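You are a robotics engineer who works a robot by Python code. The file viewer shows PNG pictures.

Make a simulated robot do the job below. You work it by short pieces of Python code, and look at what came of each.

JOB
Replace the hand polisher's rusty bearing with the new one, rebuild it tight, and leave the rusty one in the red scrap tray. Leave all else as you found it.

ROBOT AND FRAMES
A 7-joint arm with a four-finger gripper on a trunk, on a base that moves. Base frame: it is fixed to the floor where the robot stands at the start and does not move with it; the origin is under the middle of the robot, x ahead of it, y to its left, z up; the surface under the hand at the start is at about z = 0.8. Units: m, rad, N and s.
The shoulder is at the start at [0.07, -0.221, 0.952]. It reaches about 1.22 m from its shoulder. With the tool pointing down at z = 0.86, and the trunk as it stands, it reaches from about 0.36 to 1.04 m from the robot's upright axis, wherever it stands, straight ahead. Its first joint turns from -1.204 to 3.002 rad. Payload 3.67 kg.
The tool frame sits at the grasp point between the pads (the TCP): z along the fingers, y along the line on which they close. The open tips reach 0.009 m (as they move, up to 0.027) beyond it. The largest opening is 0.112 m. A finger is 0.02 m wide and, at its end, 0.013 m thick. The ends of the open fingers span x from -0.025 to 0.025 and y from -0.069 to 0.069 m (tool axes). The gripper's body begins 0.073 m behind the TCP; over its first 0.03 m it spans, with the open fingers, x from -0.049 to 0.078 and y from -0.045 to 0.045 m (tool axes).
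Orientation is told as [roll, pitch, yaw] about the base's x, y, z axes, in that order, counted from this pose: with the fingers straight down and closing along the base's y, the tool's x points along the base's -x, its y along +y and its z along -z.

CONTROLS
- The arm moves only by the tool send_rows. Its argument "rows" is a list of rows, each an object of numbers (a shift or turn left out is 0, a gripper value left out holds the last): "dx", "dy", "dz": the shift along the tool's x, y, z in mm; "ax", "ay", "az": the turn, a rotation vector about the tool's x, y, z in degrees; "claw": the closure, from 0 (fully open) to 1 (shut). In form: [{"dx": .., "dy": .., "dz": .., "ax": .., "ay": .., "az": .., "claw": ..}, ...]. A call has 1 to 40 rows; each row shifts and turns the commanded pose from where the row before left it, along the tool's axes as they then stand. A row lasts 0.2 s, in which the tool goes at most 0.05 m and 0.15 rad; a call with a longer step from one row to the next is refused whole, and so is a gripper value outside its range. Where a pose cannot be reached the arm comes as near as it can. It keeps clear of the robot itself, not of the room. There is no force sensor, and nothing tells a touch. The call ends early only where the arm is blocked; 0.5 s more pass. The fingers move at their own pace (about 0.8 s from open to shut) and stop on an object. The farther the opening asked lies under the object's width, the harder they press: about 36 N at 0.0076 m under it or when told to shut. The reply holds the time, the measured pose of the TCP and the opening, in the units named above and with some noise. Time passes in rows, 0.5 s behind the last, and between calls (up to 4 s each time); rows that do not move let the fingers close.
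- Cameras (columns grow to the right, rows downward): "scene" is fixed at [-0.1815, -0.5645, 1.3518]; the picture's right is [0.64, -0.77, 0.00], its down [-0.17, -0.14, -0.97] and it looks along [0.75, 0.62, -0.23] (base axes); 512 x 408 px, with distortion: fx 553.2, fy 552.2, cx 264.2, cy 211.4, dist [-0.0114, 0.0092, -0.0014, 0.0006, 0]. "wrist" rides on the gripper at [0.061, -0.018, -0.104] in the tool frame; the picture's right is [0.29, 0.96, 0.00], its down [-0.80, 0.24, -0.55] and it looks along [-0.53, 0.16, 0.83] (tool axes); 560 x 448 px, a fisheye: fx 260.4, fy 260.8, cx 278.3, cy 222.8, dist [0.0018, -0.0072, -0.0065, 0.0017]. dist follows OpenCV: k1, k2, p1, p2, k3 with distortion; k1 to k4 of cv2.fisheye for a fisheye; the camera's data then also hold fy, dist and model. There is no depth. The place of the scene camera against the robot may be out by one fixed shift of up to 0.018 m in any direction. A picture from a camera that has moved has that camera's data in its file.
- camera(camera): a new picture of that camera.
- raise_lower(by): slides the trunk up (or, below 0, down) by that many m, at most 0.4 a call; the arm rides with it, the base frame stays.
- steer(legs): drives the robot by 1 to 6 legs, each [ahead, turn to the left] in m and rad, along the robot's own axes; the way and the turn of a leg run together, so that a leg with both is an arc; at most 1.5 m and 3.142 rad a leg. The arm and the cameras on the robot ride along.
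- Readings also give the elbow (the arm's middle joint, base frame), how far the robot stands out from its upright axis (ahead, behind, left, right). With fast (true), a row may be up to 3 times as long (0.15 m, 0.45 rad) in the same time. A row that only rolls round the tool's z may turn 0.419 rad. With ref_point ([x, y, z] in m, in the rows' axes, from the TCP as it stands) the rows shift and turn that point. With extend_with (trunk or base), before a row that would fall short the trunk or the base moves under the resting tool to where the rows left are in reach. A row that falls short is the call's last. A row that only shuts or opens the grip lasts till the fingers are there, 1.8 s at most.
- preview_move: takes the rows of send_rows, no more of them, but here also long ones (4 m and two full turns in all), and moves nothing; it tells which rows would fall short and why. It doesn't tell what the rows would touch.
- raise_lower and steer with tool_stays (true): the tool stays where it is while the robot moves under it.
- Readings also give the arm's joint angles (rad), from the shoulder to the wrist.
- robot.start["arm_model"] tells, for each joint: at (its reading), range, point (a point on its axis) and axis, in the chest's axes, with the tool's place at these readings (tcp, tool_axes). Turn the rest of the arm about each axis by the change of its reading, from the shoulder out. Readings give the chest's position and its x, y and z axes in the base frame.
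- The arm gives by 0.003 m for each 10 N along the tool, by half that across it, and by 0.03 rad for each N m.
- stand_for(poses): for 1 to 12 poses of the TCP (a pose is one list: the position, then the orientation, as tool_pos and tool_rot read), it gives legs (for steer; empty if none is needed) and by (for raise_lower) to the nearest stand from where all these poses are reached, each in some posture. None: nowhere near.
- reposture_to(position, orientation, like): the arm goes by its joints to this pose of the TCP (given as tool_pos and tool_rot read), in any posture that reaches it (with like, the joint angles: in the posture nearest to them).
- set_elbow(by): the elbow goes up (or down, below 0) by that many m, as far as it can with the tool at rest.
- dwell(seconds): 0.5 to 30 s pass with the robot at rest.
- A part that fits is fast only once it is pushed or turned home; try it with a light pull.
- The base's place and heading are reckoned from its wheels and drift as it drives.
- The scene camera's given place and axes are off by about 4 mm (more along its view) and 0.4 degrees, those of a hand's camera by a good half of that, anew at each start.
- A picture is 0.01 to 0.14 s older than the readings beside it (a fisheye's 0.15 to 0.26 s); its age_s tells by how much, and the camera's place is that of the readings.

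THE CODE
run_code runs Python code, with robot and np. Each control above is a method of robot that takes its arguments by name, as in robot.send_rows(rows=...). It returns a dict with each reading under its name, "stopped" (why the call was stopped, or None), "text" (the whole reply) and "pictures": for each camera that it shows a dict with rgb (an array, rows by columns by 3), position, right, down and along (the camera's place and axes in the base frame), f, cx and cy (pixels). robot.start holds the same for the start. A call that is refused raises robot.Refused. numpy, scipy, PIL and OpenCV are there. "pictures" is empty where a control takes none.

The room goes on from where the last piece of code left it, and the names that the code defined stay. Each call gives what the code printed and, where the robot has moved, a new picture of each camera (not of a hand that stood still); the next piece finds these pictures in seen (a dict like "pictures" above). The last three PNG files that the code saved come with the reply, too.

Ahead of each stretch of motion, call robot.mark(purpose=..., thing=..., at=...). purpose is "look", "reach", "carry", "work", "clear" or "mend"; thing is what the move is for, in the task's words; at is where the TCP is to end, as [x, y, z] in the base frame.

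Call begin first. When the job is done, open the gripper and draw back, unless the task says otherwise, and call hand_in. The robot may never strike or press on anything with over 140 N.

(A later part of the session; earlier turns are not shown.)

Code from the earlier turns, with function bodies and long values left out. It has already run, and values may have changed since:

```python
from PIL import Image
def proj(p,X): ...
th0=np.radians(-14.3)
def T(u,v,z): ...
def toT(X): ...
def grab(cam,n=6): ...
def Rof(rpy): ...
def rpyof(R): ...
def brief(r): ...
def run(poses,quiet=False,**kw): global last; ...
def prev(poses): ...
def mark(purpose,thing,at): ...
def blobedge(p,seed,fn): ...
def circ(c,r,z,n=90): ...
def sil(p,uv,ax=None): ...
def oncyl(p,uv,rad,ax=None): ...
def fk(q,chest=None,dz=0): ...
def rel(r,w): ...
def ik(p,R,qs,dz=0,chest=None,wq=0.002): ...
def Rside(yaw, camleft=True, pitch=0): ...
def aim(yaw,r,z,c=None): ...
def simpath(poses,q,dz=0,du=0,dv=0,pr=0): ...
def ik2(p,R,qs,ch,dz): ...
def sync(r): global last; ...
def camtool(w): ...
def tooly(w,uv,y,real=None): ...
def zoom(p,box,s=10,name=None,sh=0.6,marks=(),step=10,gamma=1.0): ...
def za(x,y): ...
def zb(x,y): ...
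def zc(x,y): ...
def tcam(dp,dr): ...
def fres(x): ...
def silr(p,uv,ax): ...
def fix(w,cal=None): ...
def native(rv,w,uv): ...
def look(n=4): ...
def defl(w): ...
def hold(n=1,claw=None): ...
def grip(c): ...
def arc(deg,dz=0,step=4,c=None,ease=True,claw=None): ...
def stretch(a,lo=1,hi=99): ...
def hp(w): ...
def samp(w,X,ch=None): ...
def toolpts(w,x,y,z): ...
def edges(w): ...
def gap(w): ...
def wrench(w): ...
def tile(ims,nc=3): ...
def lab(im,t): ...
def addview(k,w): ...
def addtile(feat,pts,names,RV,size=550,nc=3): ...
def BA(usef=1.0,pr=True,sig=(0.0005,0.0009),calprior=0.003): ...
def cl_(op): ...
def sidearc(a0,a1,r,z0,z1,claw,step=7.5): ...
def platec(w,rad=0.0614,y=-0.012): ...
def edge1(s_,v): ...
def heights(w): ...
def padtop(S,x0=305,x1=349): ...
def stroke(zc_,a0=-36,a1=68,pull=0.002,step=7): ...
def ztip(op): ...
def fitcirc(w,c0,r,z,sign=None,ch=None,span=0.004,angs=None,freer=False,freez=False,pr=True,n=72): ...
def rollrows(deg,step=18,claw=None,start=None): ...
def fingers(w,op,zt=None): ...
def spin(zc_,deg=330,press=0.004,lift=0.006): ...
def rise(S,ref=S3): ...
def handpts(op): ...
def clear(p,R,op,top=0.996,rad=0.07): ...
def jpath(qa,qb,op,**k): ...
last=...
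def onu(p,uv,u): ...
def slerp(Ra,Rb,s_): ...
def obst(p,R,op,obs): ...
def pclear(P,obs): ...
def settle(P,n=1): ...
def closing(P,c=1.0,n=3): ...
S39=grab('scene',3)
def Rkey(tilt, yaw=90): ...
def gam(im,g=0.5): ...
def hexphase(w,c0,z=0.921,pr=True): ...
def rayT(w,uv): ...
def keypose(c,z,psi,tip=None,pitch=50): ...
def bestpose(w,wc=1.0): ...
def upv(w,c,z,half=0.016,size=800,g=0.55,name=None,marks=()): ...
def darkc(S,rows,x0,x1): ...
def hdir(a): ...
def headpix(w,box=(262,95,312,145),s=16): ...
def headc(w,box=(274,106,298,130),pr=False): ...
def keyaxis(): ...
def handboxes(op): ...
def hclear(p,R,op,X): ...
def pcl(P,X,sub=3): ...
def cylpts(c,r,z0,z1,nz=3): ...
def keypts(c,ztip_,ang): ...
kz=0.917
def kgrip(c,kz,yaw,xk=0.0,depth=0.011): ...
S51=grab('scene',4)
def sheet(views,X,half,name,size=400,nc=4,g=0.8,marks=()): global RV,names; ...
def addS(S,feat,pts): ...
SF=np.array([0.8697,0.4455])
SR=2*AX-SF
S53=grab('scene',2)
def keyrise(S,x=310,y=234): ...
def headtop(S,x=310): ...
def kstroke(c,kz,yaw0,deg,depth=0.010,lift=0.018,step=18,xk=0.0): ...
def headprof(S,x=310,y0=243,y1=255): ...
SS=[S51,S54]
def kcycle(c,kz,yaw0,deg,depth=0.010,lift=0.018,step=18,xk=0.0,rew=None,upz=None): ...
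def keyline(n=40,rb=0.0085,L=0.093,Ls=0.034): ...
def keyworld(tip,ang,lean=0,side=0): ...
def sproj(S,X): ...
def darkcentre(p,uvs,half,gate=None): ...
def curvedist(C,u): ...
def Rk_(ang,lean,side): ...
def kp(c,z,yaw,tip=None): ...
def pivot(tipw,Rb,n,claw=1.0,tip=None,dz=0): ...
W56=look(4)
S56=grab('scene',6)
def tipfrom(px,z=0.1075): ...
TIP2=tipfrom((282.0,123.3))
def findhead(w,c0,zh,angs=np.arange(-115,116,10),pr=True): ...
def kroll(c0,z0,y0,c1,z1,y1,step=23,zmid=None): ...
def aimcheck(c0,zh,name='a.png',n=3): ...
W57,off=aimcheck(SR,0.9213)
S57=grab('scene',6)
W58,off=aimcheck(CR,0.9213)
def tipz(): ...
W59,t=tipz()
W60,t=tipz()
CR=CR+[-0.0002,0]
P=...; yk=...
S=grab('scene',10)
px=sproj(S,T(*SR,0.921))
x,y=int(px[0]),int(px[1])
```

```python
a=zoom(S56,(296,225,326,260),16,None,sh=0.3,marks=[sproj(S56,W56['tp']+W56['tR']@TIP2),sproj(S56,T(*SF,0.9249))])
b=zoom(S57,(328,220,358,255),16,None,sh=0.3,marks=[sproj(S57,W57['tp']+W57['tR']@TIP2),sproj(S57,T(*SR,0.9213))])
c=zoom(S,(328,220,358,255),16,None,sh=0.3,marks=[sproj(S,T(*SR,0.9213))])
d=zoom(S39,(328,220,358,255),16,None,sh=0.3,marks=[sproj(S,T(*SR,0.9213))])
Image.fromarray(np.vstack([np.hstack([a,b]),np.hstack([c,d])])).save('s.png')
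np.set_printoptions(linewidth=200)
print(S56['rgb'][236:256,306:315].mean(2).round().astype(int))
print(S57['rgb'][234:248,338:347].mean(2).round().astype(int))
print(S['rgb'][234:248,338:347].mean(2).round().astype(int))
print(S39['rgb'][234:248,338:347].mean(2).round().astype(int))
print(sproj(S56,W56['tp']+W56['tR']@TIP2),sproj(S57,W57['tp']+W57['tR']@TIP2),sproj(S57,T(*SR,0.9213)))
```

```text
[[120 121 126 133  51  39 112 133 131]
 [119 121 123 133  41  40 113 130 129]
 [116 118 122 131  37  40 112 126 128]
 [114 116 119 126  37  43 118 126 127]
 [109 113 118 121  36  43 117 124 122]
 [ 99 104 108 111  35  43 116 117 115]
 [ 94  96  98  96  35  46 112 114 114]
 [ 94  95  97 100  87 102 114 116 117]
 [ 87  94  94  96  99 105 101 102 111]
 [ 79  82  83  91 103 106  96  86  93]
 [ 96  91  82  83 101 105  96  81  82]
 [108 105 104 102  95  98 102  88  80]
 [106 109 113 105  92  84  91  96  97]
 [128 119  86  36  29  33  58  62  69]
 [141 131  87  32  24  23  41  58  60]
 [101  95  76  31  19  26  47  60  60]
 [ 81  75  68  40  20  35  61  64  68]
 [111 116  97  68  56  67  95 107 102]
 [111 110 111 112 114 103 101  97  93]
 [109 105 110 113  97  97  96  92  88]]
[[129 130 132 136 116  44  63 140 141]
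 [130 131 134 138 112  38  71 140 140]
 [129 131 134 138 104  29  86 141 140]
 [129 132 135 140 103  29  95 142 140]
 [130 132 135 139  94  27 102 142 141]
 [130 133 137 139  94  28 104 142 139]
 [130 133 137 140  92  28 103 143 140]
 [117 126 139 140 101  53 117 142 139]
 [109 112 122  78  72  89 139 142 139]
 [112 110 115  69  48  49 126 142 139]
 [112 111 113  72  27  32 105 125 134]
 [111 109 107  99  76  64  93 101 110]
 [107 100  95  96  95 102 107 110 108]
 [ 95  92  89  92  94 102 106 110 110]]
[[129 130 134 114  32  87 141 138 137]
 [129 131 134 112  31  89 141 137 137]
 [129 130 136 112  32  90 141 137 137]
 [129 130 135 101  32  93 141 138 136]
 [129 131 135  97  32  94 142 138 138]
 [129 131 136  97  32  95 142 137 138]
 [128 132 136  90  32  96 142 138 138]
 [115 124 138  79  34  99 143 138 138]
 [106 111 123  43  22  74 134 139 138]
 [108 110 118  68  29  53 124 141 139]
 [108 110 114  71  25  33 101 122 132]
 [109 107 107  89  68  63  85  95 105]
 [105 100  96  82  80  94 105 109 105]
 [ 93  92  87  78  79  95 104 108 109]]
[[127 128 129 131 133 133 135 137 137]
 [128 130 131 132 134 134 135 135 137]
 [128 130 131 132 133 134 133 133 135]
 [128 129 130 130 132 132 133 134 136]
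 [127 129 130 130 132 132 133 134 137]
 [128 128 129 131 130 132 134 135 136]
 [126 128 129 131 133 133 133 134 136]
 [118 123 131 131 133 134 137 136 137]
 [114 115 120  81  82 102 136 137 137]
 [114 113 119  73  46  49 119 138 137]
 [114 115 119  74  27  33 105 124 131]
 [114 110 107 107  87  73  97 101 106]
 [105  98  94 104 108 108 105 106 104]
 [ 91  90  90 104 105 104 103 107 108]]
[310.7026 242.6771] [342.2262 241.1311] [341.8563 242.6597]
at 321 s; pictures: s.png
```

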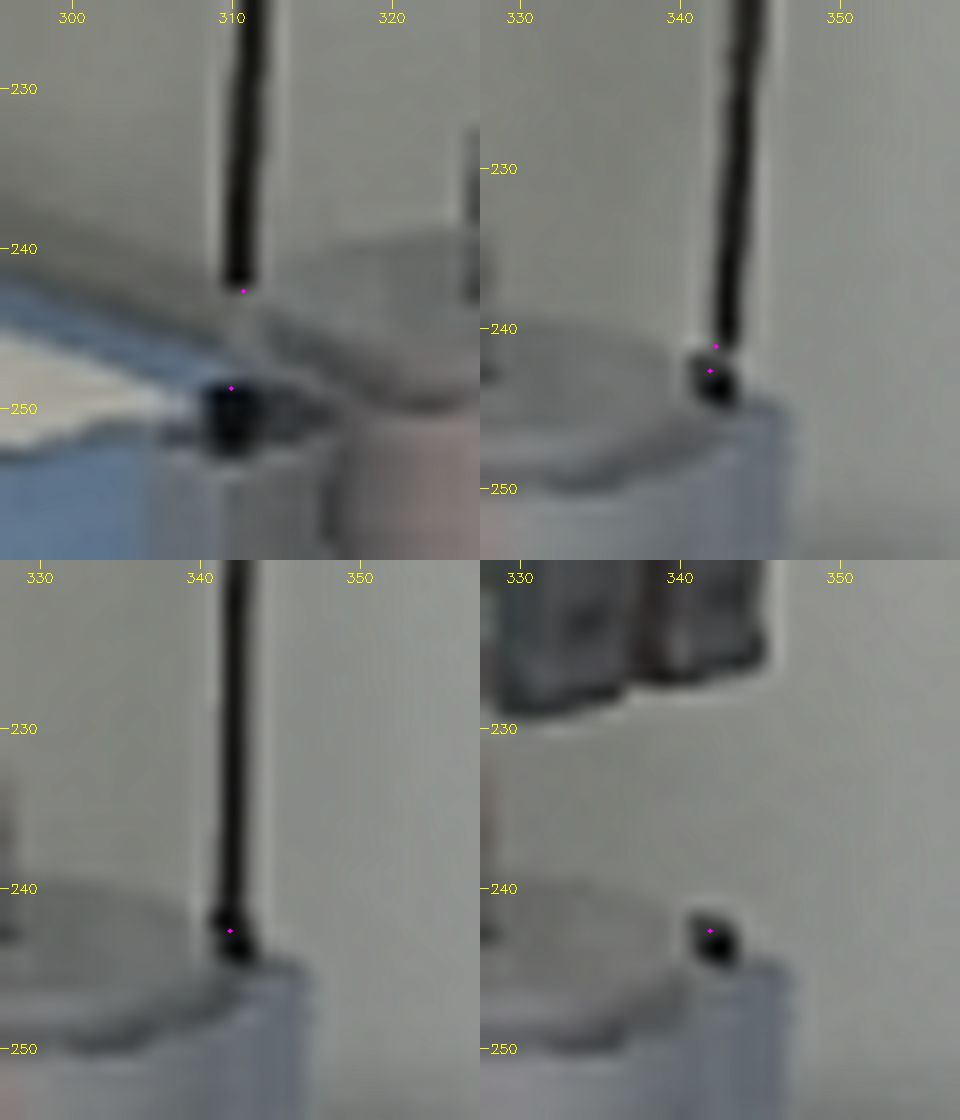

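```python
ims=[]
for nm,X in [('W33',T(*SF,0.9213)),('W37',T(*SF,0.9213)),('W45',T(*SF,0.9213)),('W56',W56['tp']+W56['tR']@TIP2),('W57',W57['tp']+W57['tR']@TIP2),('W58',W58['tp']+W58['tR']@TIP2)]:
    q=globals()[nm];u=proj(q,X);x,y=int(u[0]),int(u[1]);print(nm,u,np.linalg.norm(X-q['position']))
    ims.append(zoom(q,(x-16,y-16,x+16,y+16),14,None,sh=0.5,gamma=0.55))
Image.fromarray(np.vstack([np.hstack(ims[:3]),np.hstack(ims[3:])])).save('s.png')
w=look(10)
print(w['rgb'][115:133,274:291].mean(2).round().astype(int))
print(W56['rgb'][115:133,274:291].mean(2).round().astype(int))
```

```text
W33 [310.0254  77.6152] 0.12188684352289857
W37 [322.4967  83.3993] 0.1384018654788368
W45 [290.5938 114.3065] 0.16719153056505176
W56 [282.  123.3] 0.21278774212873133
W57 [282.  123.3] 0.21278774212873136
W58 [282.  123.3] 0.21278774212873142
[[118 112 103  95  95  97 103 110 113 117 123 129 135 141 144 139 118]
 [123 114 106  97  94  89  88  94 101 109 118 128 136 145 149 151 139]
 [121 115 107  99  88  76  69  75  86  97 111 127 138 144 148 155 156]
 [123 114 101  81  54  37  32  35  41  49  71 104 132 142 148 156 162]
 [123 113  88  50  22  16  20  22  21  19  34  71 114 141 150 154 157]
 [129 111  73  31  12  15  21  25  28  25  26  43  86 137 153 156 157]
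 [134 104  56  20  17  22  28  32  34  31  32  34  70 128 151 158 159]
 [133  98  44  18  30  34  35  38  39  38  38  39  68 121 151 161 162]
 [131  95  41  20  39  43  40  40  42  44  43  43  68 116 150 162 163]
 [133  96  42  23  44  46  42  42  43  48  48  48  67 110 147 162 163]
 [138 101  46  29  48  48  40  40  43  50  52  52  72 118 151 163 163]
 [144 112  64  43  54  48  37  36  41  47  51  56  88 141 163 166 163]
 [147 132 101  67  58  48  37  36  41  48  54  71 112 158 171 167 161]
 [147 143 126  96  72  52  39  38  41  46  54  90 140 169 177 173 167]
 [143 145 138 118  85  55  40  38  40  45  56  99 153 173 179 178 168]
 [144 147 143 128  90  56  40  39  41  46  58 102 157 174 179 173 155]
 [145 148 146 132  92  56  39  38  39  46  59 101 153 171 171 156 131]
 [129 137 143 133  94  56  38  35  37  44  58  94 138 151 144 126 109]]
[[119 117 113 115 110 103  98  94  97 103 113 122 129 134 134 135 140]
 [116 114 107  98  85  68  58  56  56  62  80 102 120 129 129 129 132]
 [114 114 100  70  49  41  39  40  39  41  53  79 110 129 130 127 128]
 [115 114  95  50  28  26  23  22  19  23  33  57  94 130 133 129 127]
 [115 107  82  41  24  18  13  10   9  11  19  37  76 121 133 132 129]
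 [112 101  71  36  22  17  16  19  22  20  18  25  60 106 126 131 131]
 [108  98  68  33  19  24  37  48  51  46  30  23  52  98 122 128 129]
 [108  99  70  33  20  39  58  67  69  64  50  34  54 101 121 125 125]
 [108 104  80  39  30  53  68  70  70  70  65  53  62 105 123 124 122]
 [107 110  94  56  44  60  71  70  68  70  72  70  78 108 121 124 121]
 [104 111 105  84  68  67  70  68  67  68  74  83  95 112 120 121 121]
 [103 110 109 107  96  81  71  67  66  67  73  83 100 113 119 121 121]
 [102 108 108 110 103  86  71  65  65  67  73  83  97 110 116 119 119]
 [106 108 109 110 103  85  70  65  65  68  73  82  94 105 108 108 108]
 [108 110 112 111 101  84  70  64  65  67  72  82  92 101 103 103 102]
 [112 114 118 115 104  86  70  64  64  66  73  81  90 101 103 102 101]
 [117 117 117 112 103  85  70  65  64  66  72  79  89 104 105 103 102]
 [113 110 101  91  90  83  70  64  63  65  71  77  87 104 107 103 102]]
at 321 s; pictures: s.png
```

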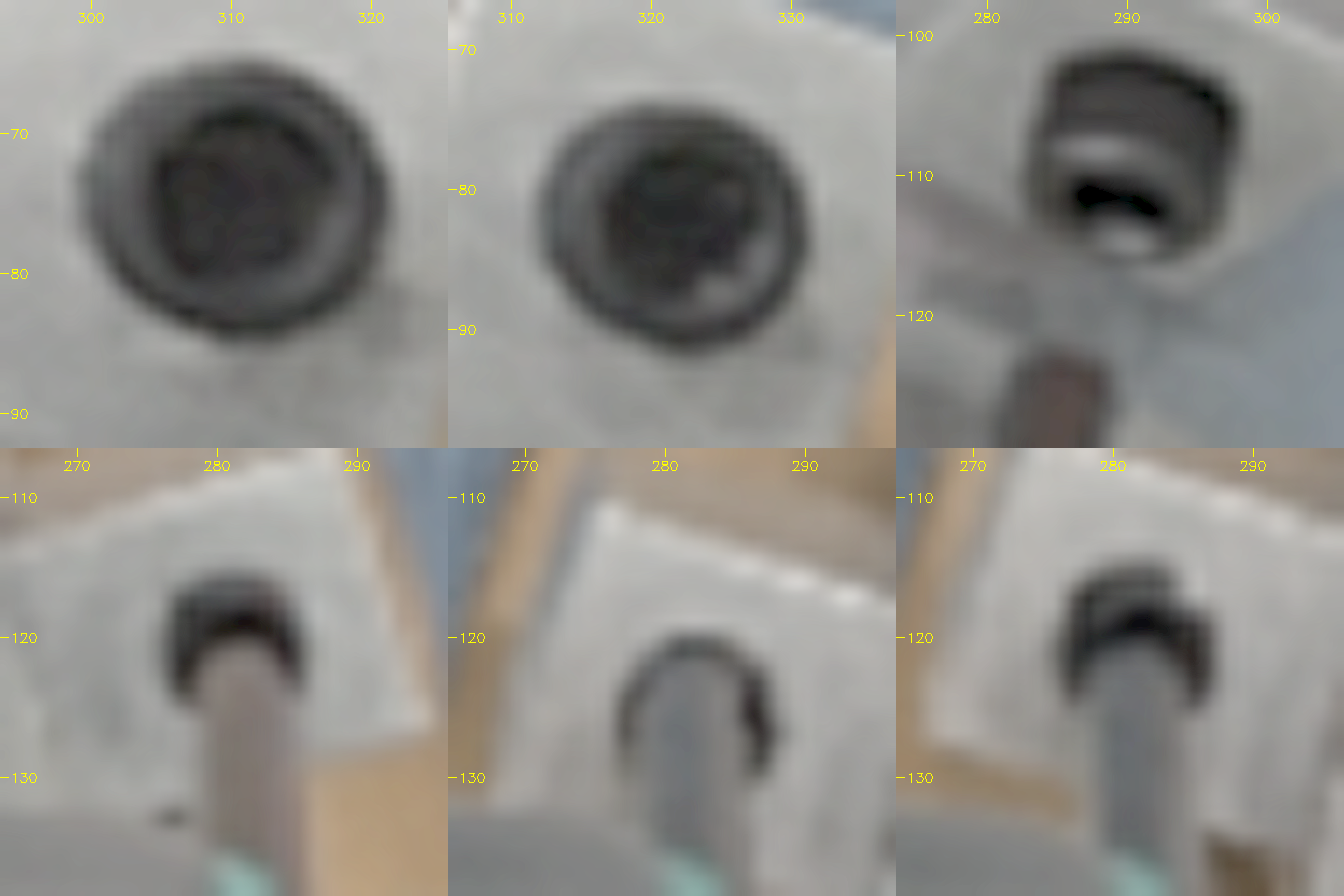

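```python
def aim2(gap=0.0,n=4,w=None,name='a.png',pr=True):
    w=look(n) if w is None else w
    t=toT(w['tp']+w['tR']@TIP2);zh=t[2]-gap;c=findhead(w,t[:2],zh,pr=False);o=c-t[:2]
    if pr: print('tip',t,'offset uv mm',np.round(o*1000,2),'tool xy',np.round((w['tR'].T@T(*o,0))[:2]*1000,2))
    if name: zoom(w,(255,100,310,160),13,name,marks=list(proj(w,circ(c,0.0049,zh,24)))+[proj(w,w['tp']+w['tR']@TIP2)],gamma=0.55)
    return w,o
aim2(0,w=W58,name=None);aim2(0,w=W59,name=None);aim2(0,w=W60,name=None)
w,o=aim2(0,n=8)
```

```text
tip [0.9826 0.4492 0.9223] offset uv mm [ 0.73 -1.33] tool xy [ 1.36 -0.68]
tip [0.9854 0.4482 0.9201] offset uv mm [-0.12 -0.53] tool xy [0.53 0.14]
tip [0.984  0.448  0.9208] offset uv mm [-0.25 -1.  ] tool xy [0.25 1.  ]
tip [0.9836 0.4464 0.9203] offset uv mm [-0.98 -0.07] tool xy [-0.84 -0.52]
at 321 s; pictures: a.png
```

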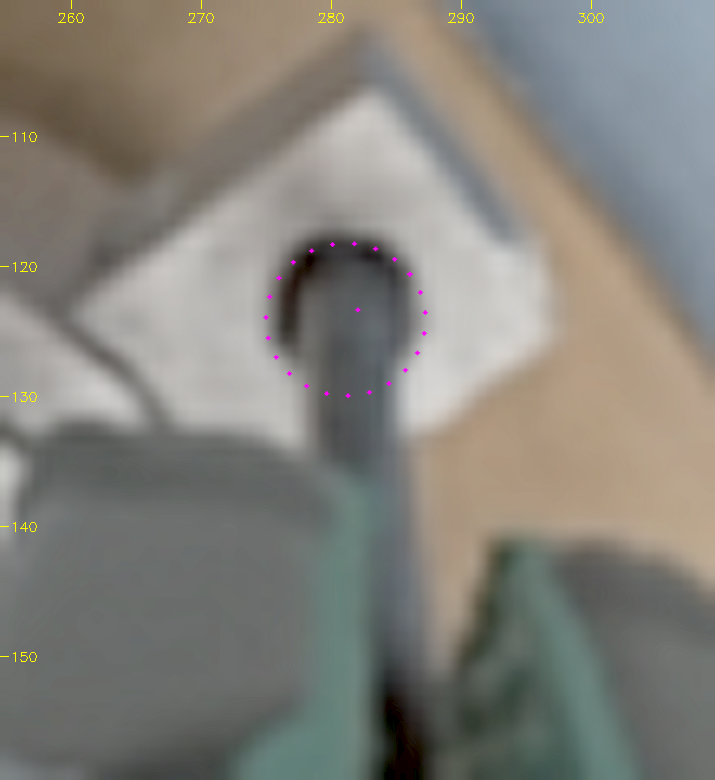

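```python
C0=CR.copy();CR=CR+[-0.0009,0.0]
P=[kp(C0,0.9212,yk)+(1.0,),kp(CR,0.9212,yk)+(1.0,),kp(CR,0.9185,yk)+(1.0,)]
run(settle(P,1),quiet=True);w,o=aim2(0,n=3)
zc=0.9180
for i in range(4):
    CRn=CR+np.clip(o*0.6,-0.0005,0.0005)
    P=kroll(CR,zc,yk,CRn,zc,yk+15,step=8);yk+=15;CR=CRn
    run(settle(P,1),quiet=True)
    w,t=tipz();w,o=aim2(0,n=3)
    if t[2]<0.9190: break
print(yk,CR);brief(last)
```

```text
tip [0.9847 0.4473 0.9205] offset uv mm [-1.12  0.13] tool xy [-0.83 -0.77]
tip z [0.9213 0.9197] tip-cmd [ 1.8 -0.8  2.5] twist 0.16
tip [0.9834 0.4468 0.9213] offset uv mm [-0.54 -0.75] tool xy [-0.92  0.05]
tip z [0.9228 0.9212] tip-cmd [1.2 0.  4. ] twist -0.07
tip [0.9824 0.4471 0.9228] offset uv mm [ 0.72 -1.01] tool xy [-0.63  1.07]
tip z [0.9201 0.9201] tip-cmd [0.8 0.2 2.1] twist -0.17
tip [0.9828 0.4456 0.9201] offset uv mm [ 1.15 -0.47] tool xy [-0.28  1.21]
tip z [0.9205 0.9202] tip-cmd [-0.3  0.7  2.4] twist -0.37
tip [0.9819 0.4464 0.9205] offset uv mm [ 0.75 -0.4 ] tool xy [-0.48  0.71]
-84 [0.9821 0.4459]
t 325.9 stop None T [0.9812 0.4311 1.0276] ypr [-84.4  -0.5   0. ] err mm [-0.5 -0.   2.1] deg [ 0.5  0.1 -0.4] open 0.0052 q [1.892, 0.618, 0.929, 1.82, 1.742, 1.072, -0.593] trunk [-0.8, 0.04]
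at 326 s; pictures: scene, wrist, a.png
```

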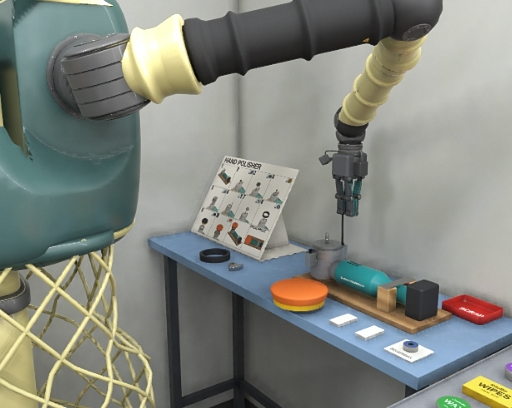

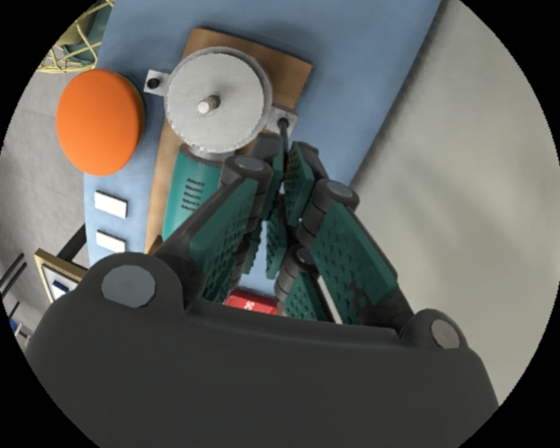

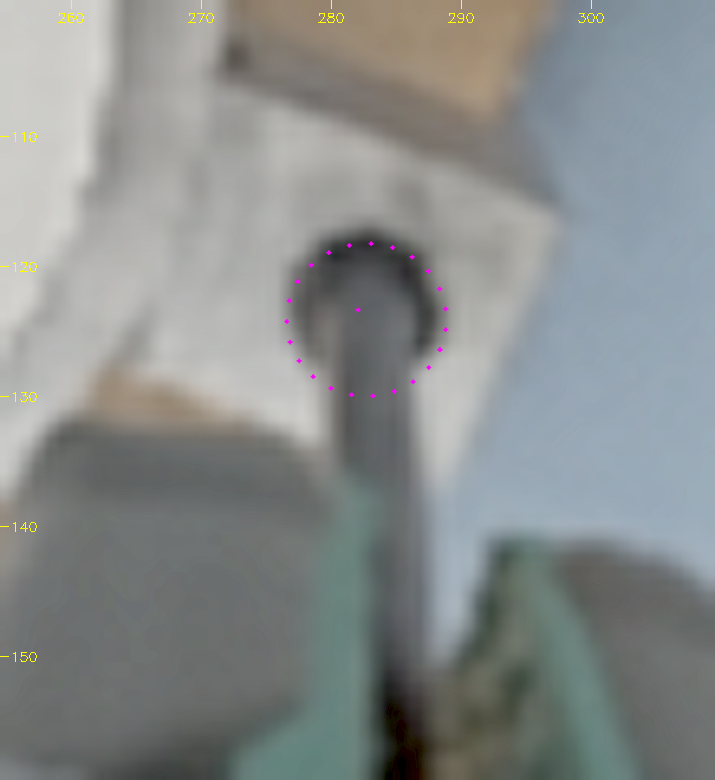

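```python
S=grab('scene',12)
a=zoom(S51,(296,205,326,260),10,None,sh=0.3,marks=[sproj(S51,T(*SF,0.9213)),sproj(S51,T(*SF,0.9175+0.093))])
b=zoom(S53,(296,205,326,260),10,None,sh=0.3)
c=zoom(S39,(296,205,326,260),10,None,sh=0.3)
d=zoom(S,(328,205,358,260),10,None,sh=0.3)
Image.fromarray(np.hstack([a,b,c,d])).save('s.png')
print('S39 front');print(S39['rgb'][246:256,306:315].mean(2).round().astype(int))
print('S56 front');print(S56['rgb'][246:256,306:315].mean(2).round().astype(int))
print('S51 top');print(S51['rgb'][210:222,298:315].mean(2).round().astype(int))
print([ (z,sproj(S51,T(*SF,z)).round(2)) for z in (0.915,0.9213,0.9249,1.0105,1.0125)])
print('now');print(S['rgb'][238:248,338:347].mean(2).round().astype(int))
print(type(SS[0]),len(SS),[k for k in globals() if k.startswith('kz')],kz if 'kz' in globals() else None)
```

```text
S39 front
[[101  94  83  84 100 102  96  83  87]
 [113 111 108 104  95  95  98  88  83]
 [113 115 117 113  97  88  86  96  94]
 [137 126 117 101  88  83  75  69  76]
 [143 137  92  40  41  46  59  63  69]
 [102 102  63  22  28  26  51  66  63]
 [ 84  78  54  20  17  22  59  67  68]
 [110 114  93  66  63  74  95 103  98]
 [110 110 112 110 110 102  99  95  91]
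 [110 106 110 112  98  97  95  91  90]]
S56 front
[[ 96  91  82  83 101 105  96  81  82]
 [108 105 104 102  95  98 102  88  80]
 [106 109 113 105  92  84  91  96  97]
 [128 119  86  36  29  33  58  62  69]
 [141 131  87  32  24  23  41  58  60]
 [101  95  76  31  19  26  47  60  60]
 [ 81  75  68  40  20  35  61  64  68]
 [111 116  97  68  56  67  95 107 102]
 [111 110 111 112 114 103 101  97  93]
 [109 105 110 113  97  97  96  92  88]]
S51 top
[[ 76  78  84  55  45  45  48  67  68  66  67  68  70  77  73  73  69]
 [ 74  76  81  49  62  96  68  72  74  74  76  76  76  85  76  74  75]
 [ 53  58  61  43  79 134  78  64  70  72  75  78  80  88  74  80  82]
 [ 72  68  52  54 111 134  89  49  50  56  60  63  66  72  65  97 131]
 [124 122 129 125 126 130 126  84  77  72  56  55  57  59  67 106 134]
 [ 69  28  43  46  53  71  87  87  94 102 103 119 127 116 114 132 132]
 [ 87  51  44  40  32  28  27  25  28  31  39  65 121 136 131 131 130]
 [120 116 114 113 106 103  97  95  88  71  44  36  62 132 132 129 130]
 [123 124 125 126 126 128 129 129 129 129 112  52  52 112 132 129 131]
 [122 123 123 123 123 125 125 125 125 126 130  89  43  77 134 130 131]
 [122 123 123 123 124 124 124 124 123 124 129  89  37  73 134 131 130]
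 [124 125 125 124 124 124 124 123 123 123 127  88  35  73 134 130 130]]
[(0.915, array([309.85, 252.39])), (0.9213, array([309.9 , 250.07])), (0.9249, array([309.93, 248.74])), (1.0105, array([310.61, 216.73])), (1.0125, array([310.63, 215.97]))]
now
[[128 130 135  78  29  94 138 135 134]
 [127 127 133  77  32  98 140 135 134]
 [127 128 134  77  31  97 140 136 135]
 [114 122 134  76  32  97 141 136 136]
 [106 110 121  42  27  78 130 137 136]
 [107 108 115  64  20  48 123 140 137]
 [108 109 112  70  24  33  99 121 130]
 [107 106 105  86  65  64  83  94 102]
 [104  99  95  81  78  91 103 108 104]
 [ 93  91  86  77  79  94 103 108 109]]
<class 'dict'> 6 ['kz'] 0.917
at 326 s; pictures: s.png
```

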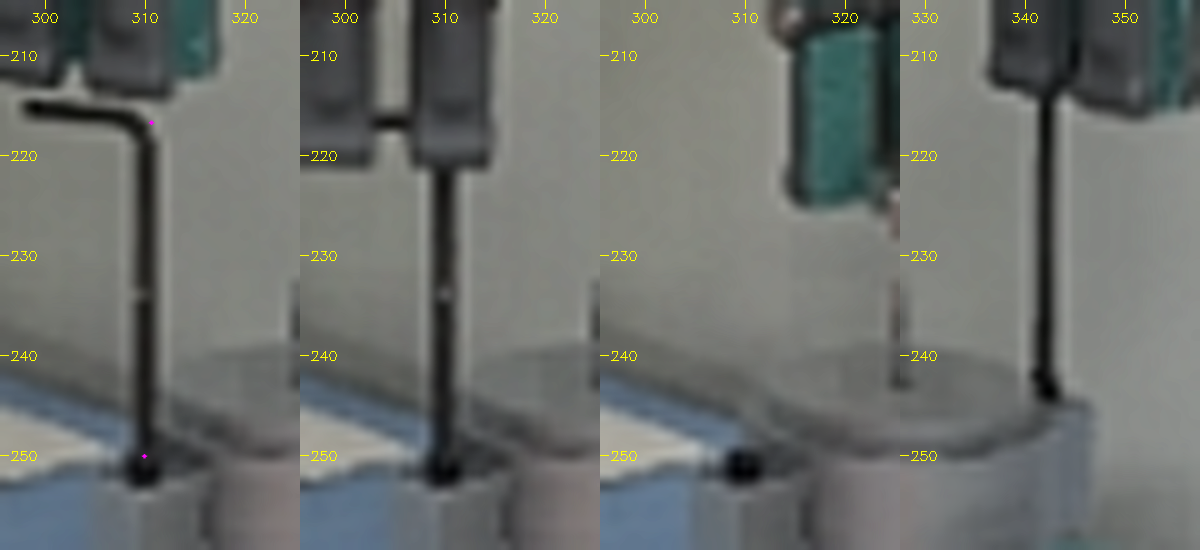

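```python
import linecache
ks=[k for k in linecache.cache if k.startswith('code')]
def shaftx(w,rows=(129,130,131)):
    g=w['rgb'].astype(float).mean(2)[list(rows),274:291].mean(0);lo=g[5:12].min();L=g[:3].mean();Rr=g[-3:].mean();i0=5+np.argmin(g[5:12])
    l=np.clip((L-g[:i0+1])/(L-lo),0,1).sum();r=np.clip((Rr-g[i0+1:])/(Rr-lo),0,1).sum();return 274+i0+0.5+(r-l)/2
def zmean(n=4):
    ws=[fix(grab('wrist',1)) for i in range(n)];return np.array([toT(w['tp']+w['tR']@TIP2) for w in ws])
print(zmean(5))
zc=0.917
for i in range(3):
    P=kroll(CR,zc,yk,CR,zc,yk-12,step=4);yk-=12
    run(settle(P,1),quiet=True)
    w,t=tipz();w,o=aim2(0,n=3);print(yk,round(shaftx(w),2))
    if t[2]<0.9190: break
brief(last)
```

```text
[[0.9819 0.4464 0.9205]
 [0.9819 0.4464 0.9205]
 [0.9819 0.4464 0.9205]
 [0.9819 0.4464 0.9205]
 [0.9819 0.4464 0.9205]]
tip z [0.9221 0.9202] tip-cmd [ 1.4 -0.2  4.1] twist 0.25
tip [0.9841 0.4462 0.9221] offset uv mm [ 0.5 -0.4] tool xy [-0.35  0.54]
-96 282.65
tip z [0.9212 0.9213] tip-cmd [1.1 0.2 4.2] twist 0.24
tip [0.9837 0.4454 0.9212] offset uv mm [ 0.01 -0.35] tool xy [-0.33  0.12]
-108 282.26
tip z [0.9203 0.9212] tip-cmd [1.4 0.1 3.8] twist 0.12
tip [0.9832 0.4457 0.9203] offset uv mm [-0.38 -0.12] tool xy [-0.3  -0.27]
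-120 281.94
t 329.2 stop None T [0.9743 0.4341 1.0286] ypr [-119.9   -0.3    0.2] err mm [ 1.1 -0.1  4.1] deg [ 0.2 -0.3  0.1] open 0.0052 q [1.915, 0.604, 0.897, 1.841, 1.744, 1.047, 0.049] trunk [-0.8, 0.04]
at 329 s; pictures: scene, wrist, a.png
```

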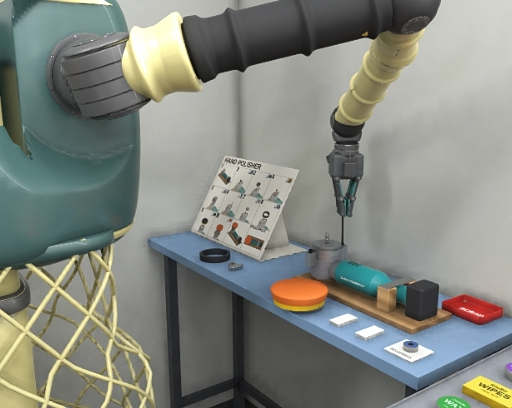

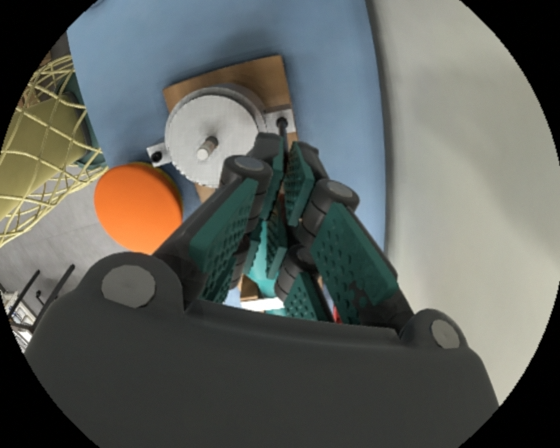

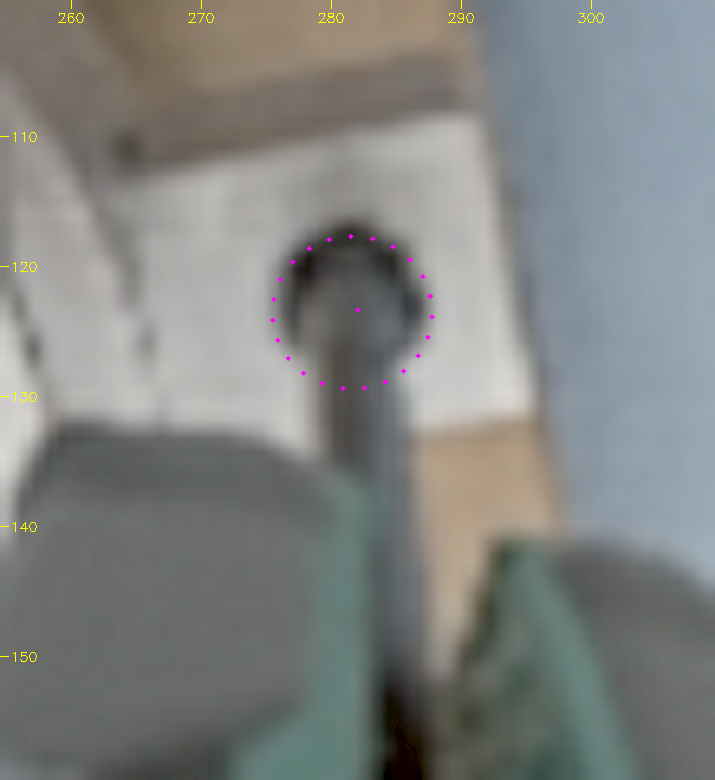

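```python
vs={k:globals()[k] for k in ['W32','W33','W34','W36','W37','W38','W39','W45','W50','W51','W55','W56']}
ims=[]
for k,q in vs.items():
    q=fix(q);X=T(*SR,0.9213);u=proj(q,X);x,y=int(u[0]),int(u[1])
    ims.append(lab(zoom(q,(x-14,y-14,x+14,y+14),11,None,sh=0.6,gamma=0.5),k+' %.3f'%np.linalg.norm(X-q['position'])))
Image.fromarray(tile(ims,4)).save('a.png')
w=look(8);ims=[]
for k,X in (('front',T(*SF,0.9249)),('rear',T(*SR,0.9213))):
    u=proj(w,X);x,y=int(u[0]),int(u[1]);ims.append(lab(zoom(w,(x-20,y-20,x+20,y+20),14,None,sh=0.6,gamma=0.5),k))
Image.fromarray(np.hstack(ims)).save('b.png')
```

```text
at 329 s; pictures: a.png, b.png
```

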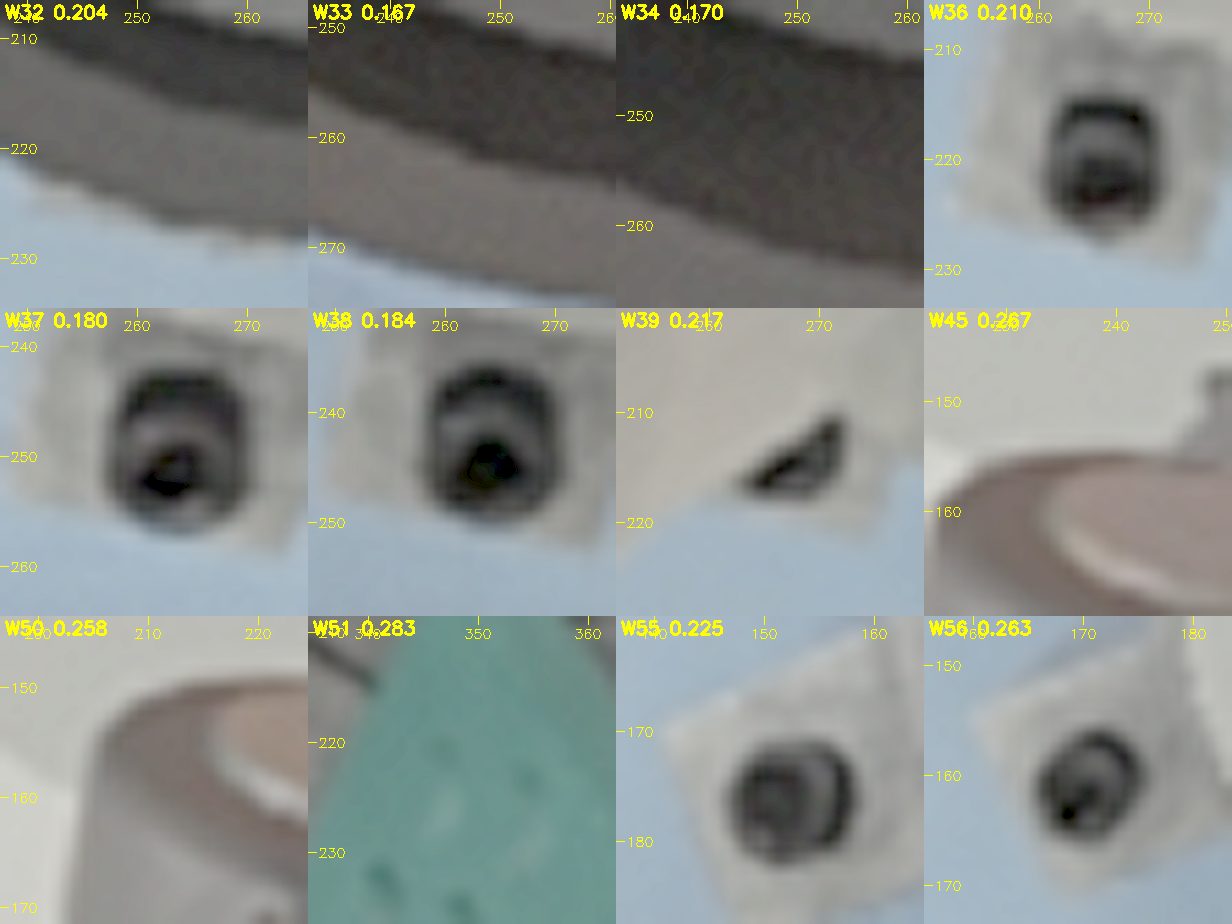

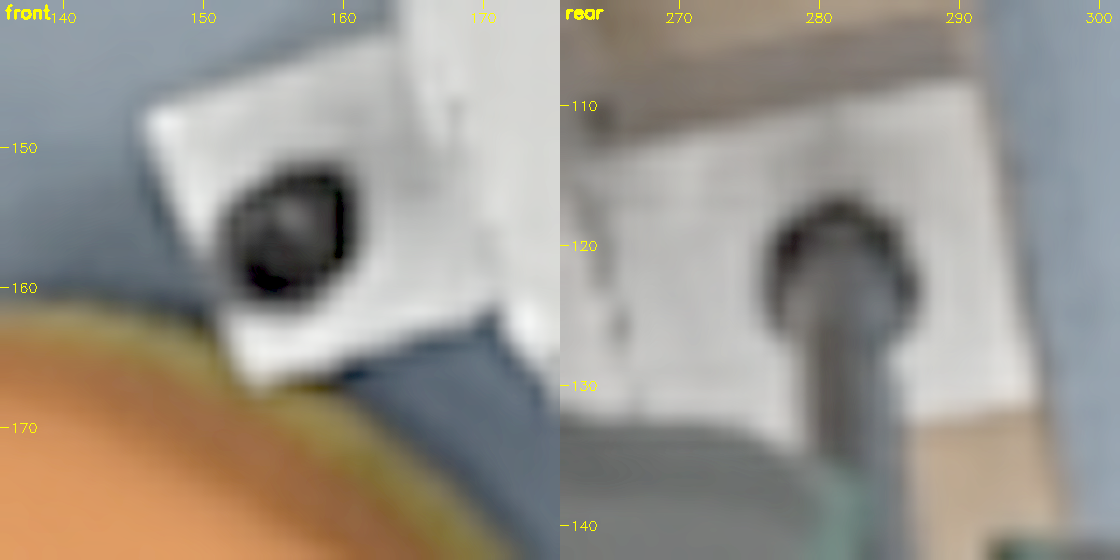

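```python
zc=0.9135
CR=CR+[0.0002,0]
run([kp(CR,0.915,yk)+(1.0,),kp(CR,zc,yk)+(1.0,)],quiet=True);w,t=tipz()
for i in range(4):
    if t[2]<0.9185: break
    P=kroll(CR,zc,yk,CR,zc,yk+20,step=7);yk+=20
    run(settle(P,1),quiet=True)
    w,t=tipz();w,o=aim2(0,n=3);print(yk,round(shaftx(w),2))
brief(last)
```

```text
tip z [0.9208 0.9211] tip-cmd [1.2 0.2 7.5] twist 0.21
tip z [0.9211 0.9205] tip-cmd [ 1.1 -0.   7.3] twist 0.04
tip [0.983  0.4465 0.9211] offset uv mm [-0.52 -0.36] tool xy [-0.45 -0.45]
-100 281.76
tip z [0.9219 0.9206] tip-cmd [1.7 1.1 7.7] twist -0.28
tip [0.9838 0.4466 0.9219] offset uv mm [-0.37 -0.46] tool xy [-0.39 -0.45]
-80 281.78
tip z [0.9206 0.9211] tip-cmd [ 0.7 -0.1  7.4] twist 0.01
tip [0.9823 0.4454 0.9206] offset uv mm [ 0.05 -0.43] tool xy [-0.4  -0.17]
-60 281.88
tip z [0.9206 0.9211] tip-cmd [1.9 0.6 7.4] twist -0.24
tip [0.9844 0.4468 0.9206] offset uv mm [ 0.05 -0.4 ] tool xy [-0.3  -0.28]
-40 282.07
t 334.5 stop None T [0.9946 0.4346 1.0285] ypr [-40.2  -0.5  -0. ] err mm [ 2.3 -0.4  7.5] deg [ 0.3  0.4 -0.2] open 0.0052 q [1.855, 0.614, 0.972, 1.785, 1.735, 1.105, -1.375] trunk [-0.8, 0.04]
at 334 s; pictures: scene, wrist, a.png
```

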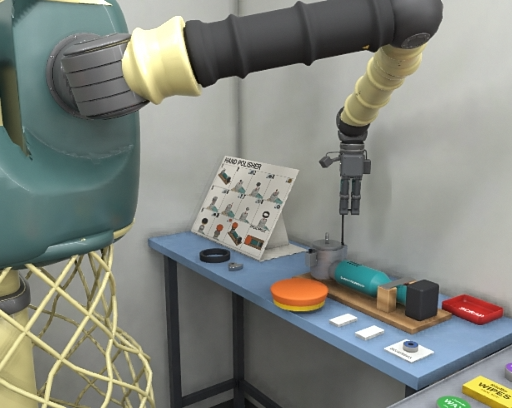

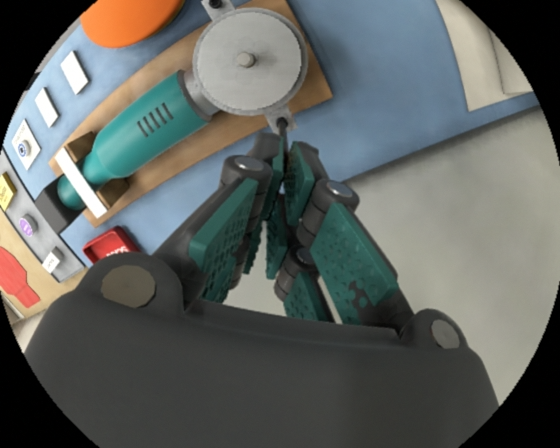

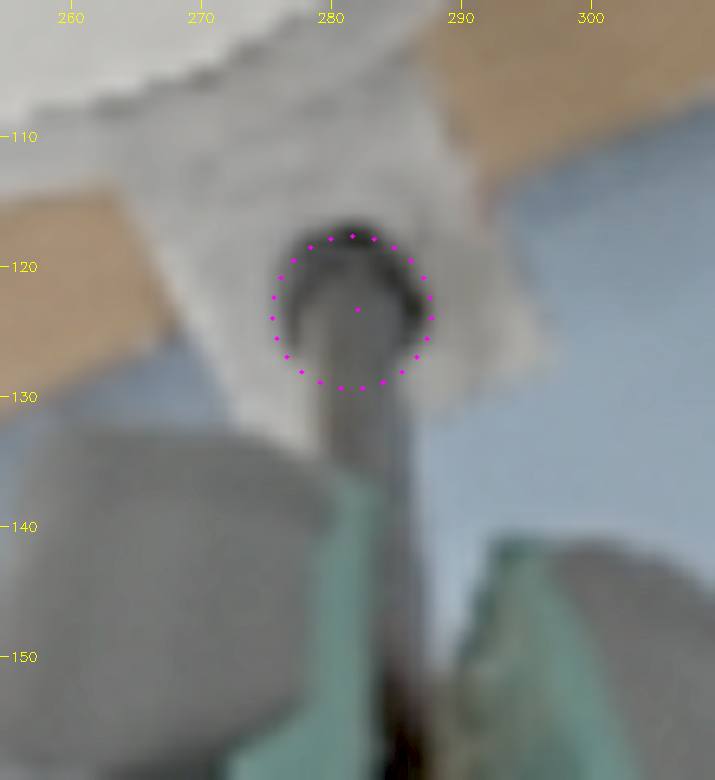

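```python
P=kroll(CR,zc,yk,CR,0.917,32,step=12);yk=32
run(settle(P,1),quiet=True,fast=True)
w,t=tipz();W61,o=aim2(0,n=3,name='a.png');print(round(shaftx(W61),2))
run([kp(CR,z,yk)+(1.0,) for z in(0.921,0.926,0.931,0.931)],quiet=True)
W62,o=aim2(0.009,n=6,name='b.png');S62=grab('scene',10);brief(last)
print(S39['rgb'][240:247,339:346].mean(2).round().astype(int))
print(S62['rgb'][236:247,339:346].mean(2).round().astype(int))
Image.fromarray(np.hstack([zoom(s_,(330,228,354,252),22,None,sh=0.3) for s_ in(S39,S62)])).save('s.png')
```

```text
tip z [0.9211 0.9201] tip-cmd [0.5 1.7 3.6] twist -0.14
tip [0.9834 0.4475 0.9211] offset uv mm [-0.03  0.18] tool xy [-0.07  0.17]
282.25
tip [0.9848 0.4467 0.9292] offset uv mm [0.48 0.64] tool xy [-0.75  0.29]
t 337.2 stop None T [0.9963 0.4514 1.0364] ypr [31.9 -0.2  0.3] err mm [ 0.6 -0.6 -2.1] deg [ 0.2  0.3 -0.1] open 0.0052 q [1.829, 0.607, 1.04, 1.778, 1.719, 1.159, -2.615] trunk [-0.8, 0.04]
[[128 129 131 133 133 133 134]
 [123 131 131 133 134 137 136]
 [115 120  81  82 102 136 137]
 [113 119  73  46  49 119 138]
 [115 119  74  27  33 105 124]
 [110 107 107  87  73  97 101]
 [ 98  94 104 108 108 105 106]]
[[135 139 117  29  82 140 140]
 [135 139 117  29  81 141 142]
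 [136 141 115  27  81 141 140]
 [136 139 106  47  95 142 139]
 [136 139 142 129 131 140 139]
 [127 141 143 145 142 140 139]
 [109 119  56  59  85 130 140]
 [108 113  60  17  47 124 141]
 [107 110  69  24  33 101 123]
 [105 103  89  71  69  84  97]
 [ 98  93  84  83  94 102 108]]
at 337 s; pictures: scene, wrist, a.png, b.png, s.png
```

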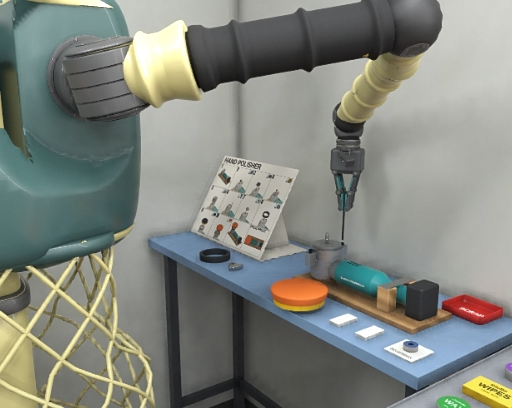

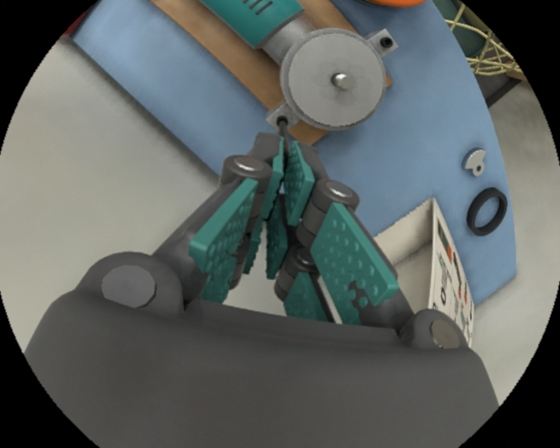

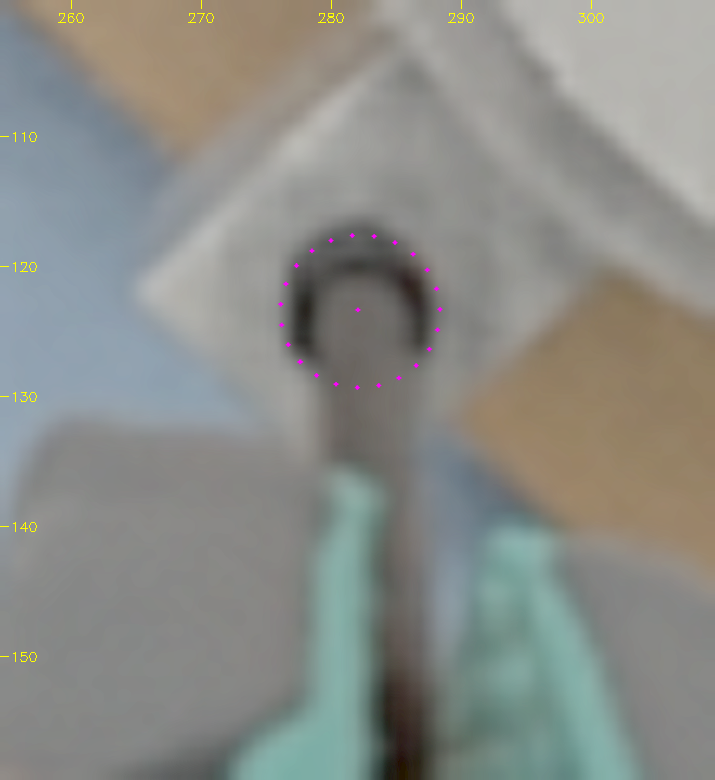

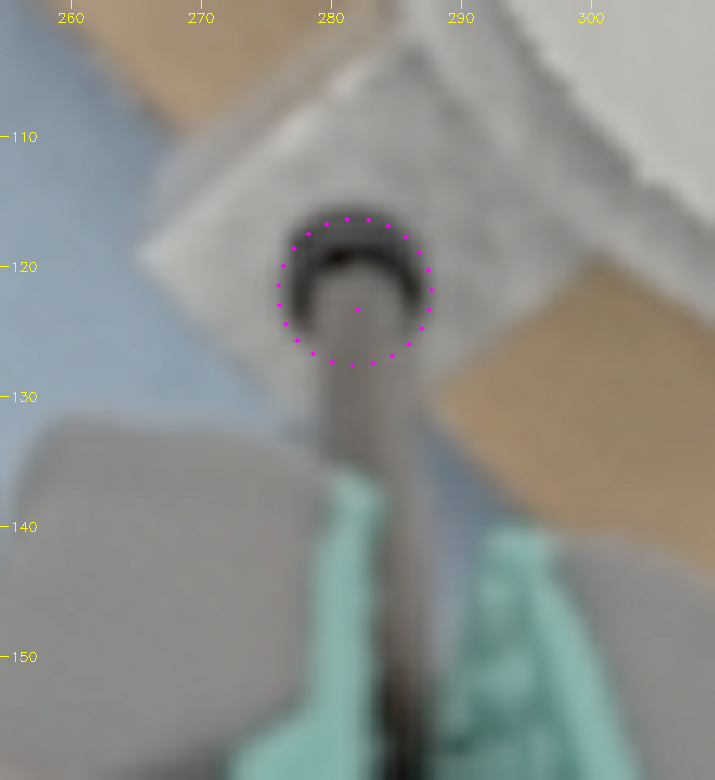

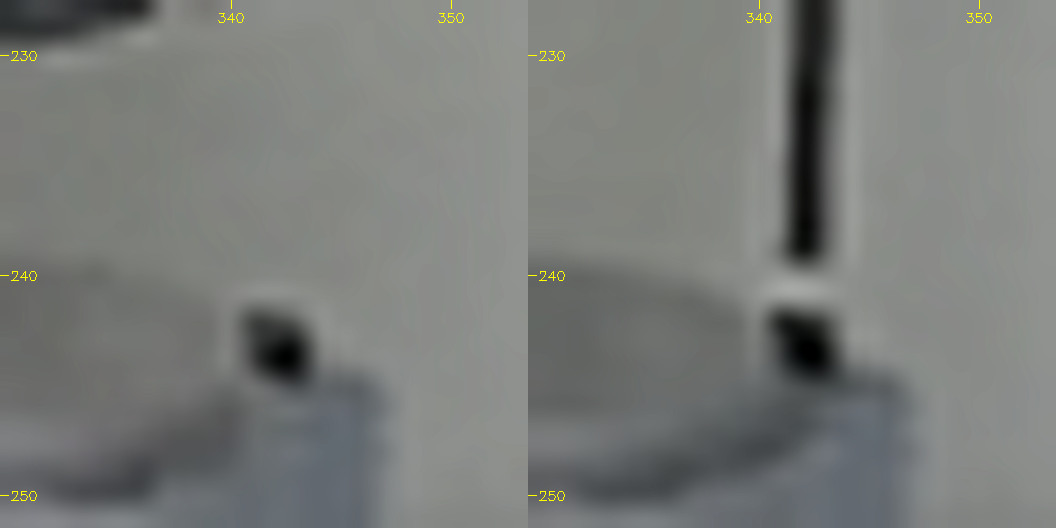

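```python
CR=np.array([0.9822,0.4468]);zh=0.9221
mark('work','rear screw',kp(CR,0.918,-298)[0])
P=kroll(np.array([0.9823,0.4459]),0.931,32,CR,0.9262,-298,step=24);yk=-298
r=prev(P) if False else None
run(settle(P,2),fast=True)
w=look(4);t=toT(w['tp']+w['tR']@TIP2);t2=toT(np.array(last['tool_pos'])+Rof(last['tool_rot'])@TIP2);gap=(t[2]+t2[2])/2+0.0008-zh;print('gap',gap)
w,o=aim2(gap,w=w);print(shaftx(w))
```

```text
t 341.2 stop None T [0.9911 0.459  1.0343] ypr [62.  -0.1  0. ] err mm [0.4 0.2 0.6] deg [-0.1  0.1  0. ] open 0.0052 q [2.211, 0.169, 0.379, 1.787, 2.396, 0.614, 2.812] trunk [-0.8, 0.04]
gap 0.0057612228534420495
tip [0.9841 0.448  0.9273] offset uv mm [-0.18  0.99] tool xy [-0.79  0.62]
282.17856503814176
at 341 s; pictures: scene, wrist, a.png
```

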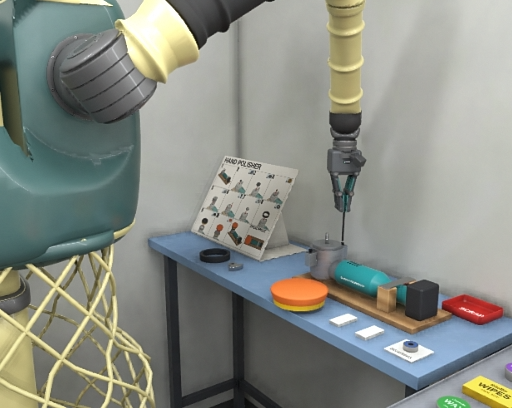

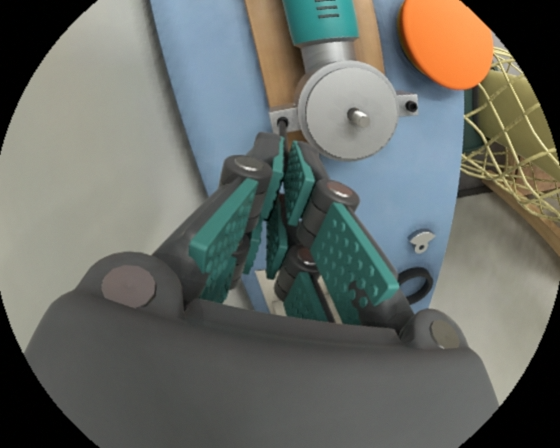

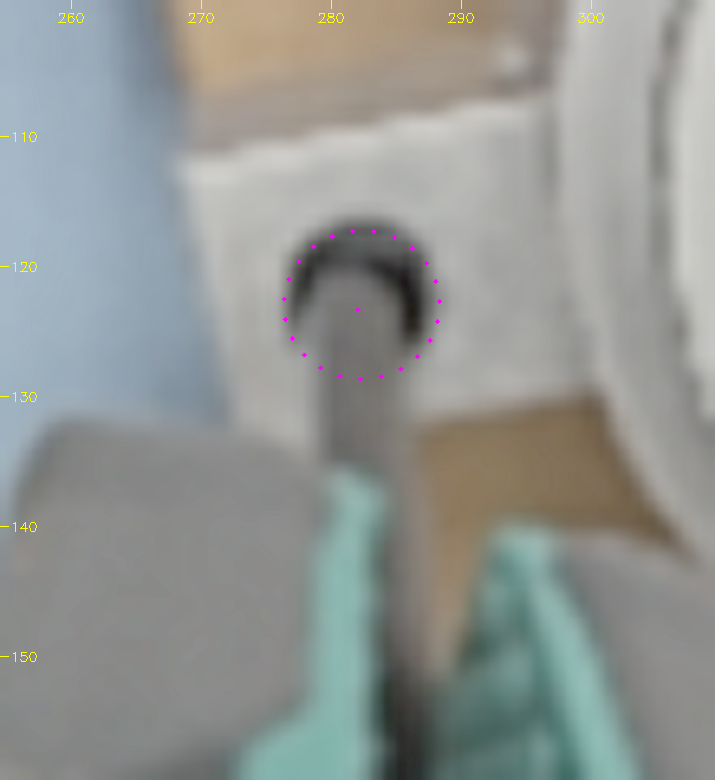

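```python
def servo(zh,bias=(-0.0003,0.0),name='a.png',n=3):
    w=look(n);t=toT(w['tp']+w['tR']@TIP2);t2=toT(np.array(last['tool_pos'])+Rof(last['tool_rot'])@TIP2);gap=max(0,(t[2]+t2[2])/2+0.0005-zh)
    w,o=aim2(gap,w=w,name=name,pr=False);o=o-toT(w['tR']@np.array([bias[0],bias[1],0]))[:2]
    print('gap',round(gap*1000,1),'corr uv',np.round(o*1000,2),'tool',np.round((w['tR'].T@T(*o,0))[:2]*1000,2),'shaft',round(shaftx(w),2));return w,o
w,o=servo(zh);CR=CR+o
run([kp(CR,z,yk)+(1.0,) for z in(0.9245,0.9232,0.9232)],quiet=True)
w,o=servo(zh);CR=CR+o
run([kp(CR,z,yk)+(1.0,) for z in(0.9232,0.9205,0.917,0.916)],quiet=True)
w,t=tipz();w,o=servo(zh)
```

```text
gap 5.5 corr uv [-0.32  0.65] tool [-0.43  0.59] shaft 282.19
gap 1.4 corr uv [ 0.35 -0.56] tool [ 0.33 -0.57] shaft 281.88
tip z [0.9211 0.9199] tip-cmd [ 1.  -0.3  4.5] twist 0.17
gap 0 corr uv [0.01 0.11] tool [-0.1   0.04] shaft 282.37
at 343 s; pictures: scene, wrist, a.png
```

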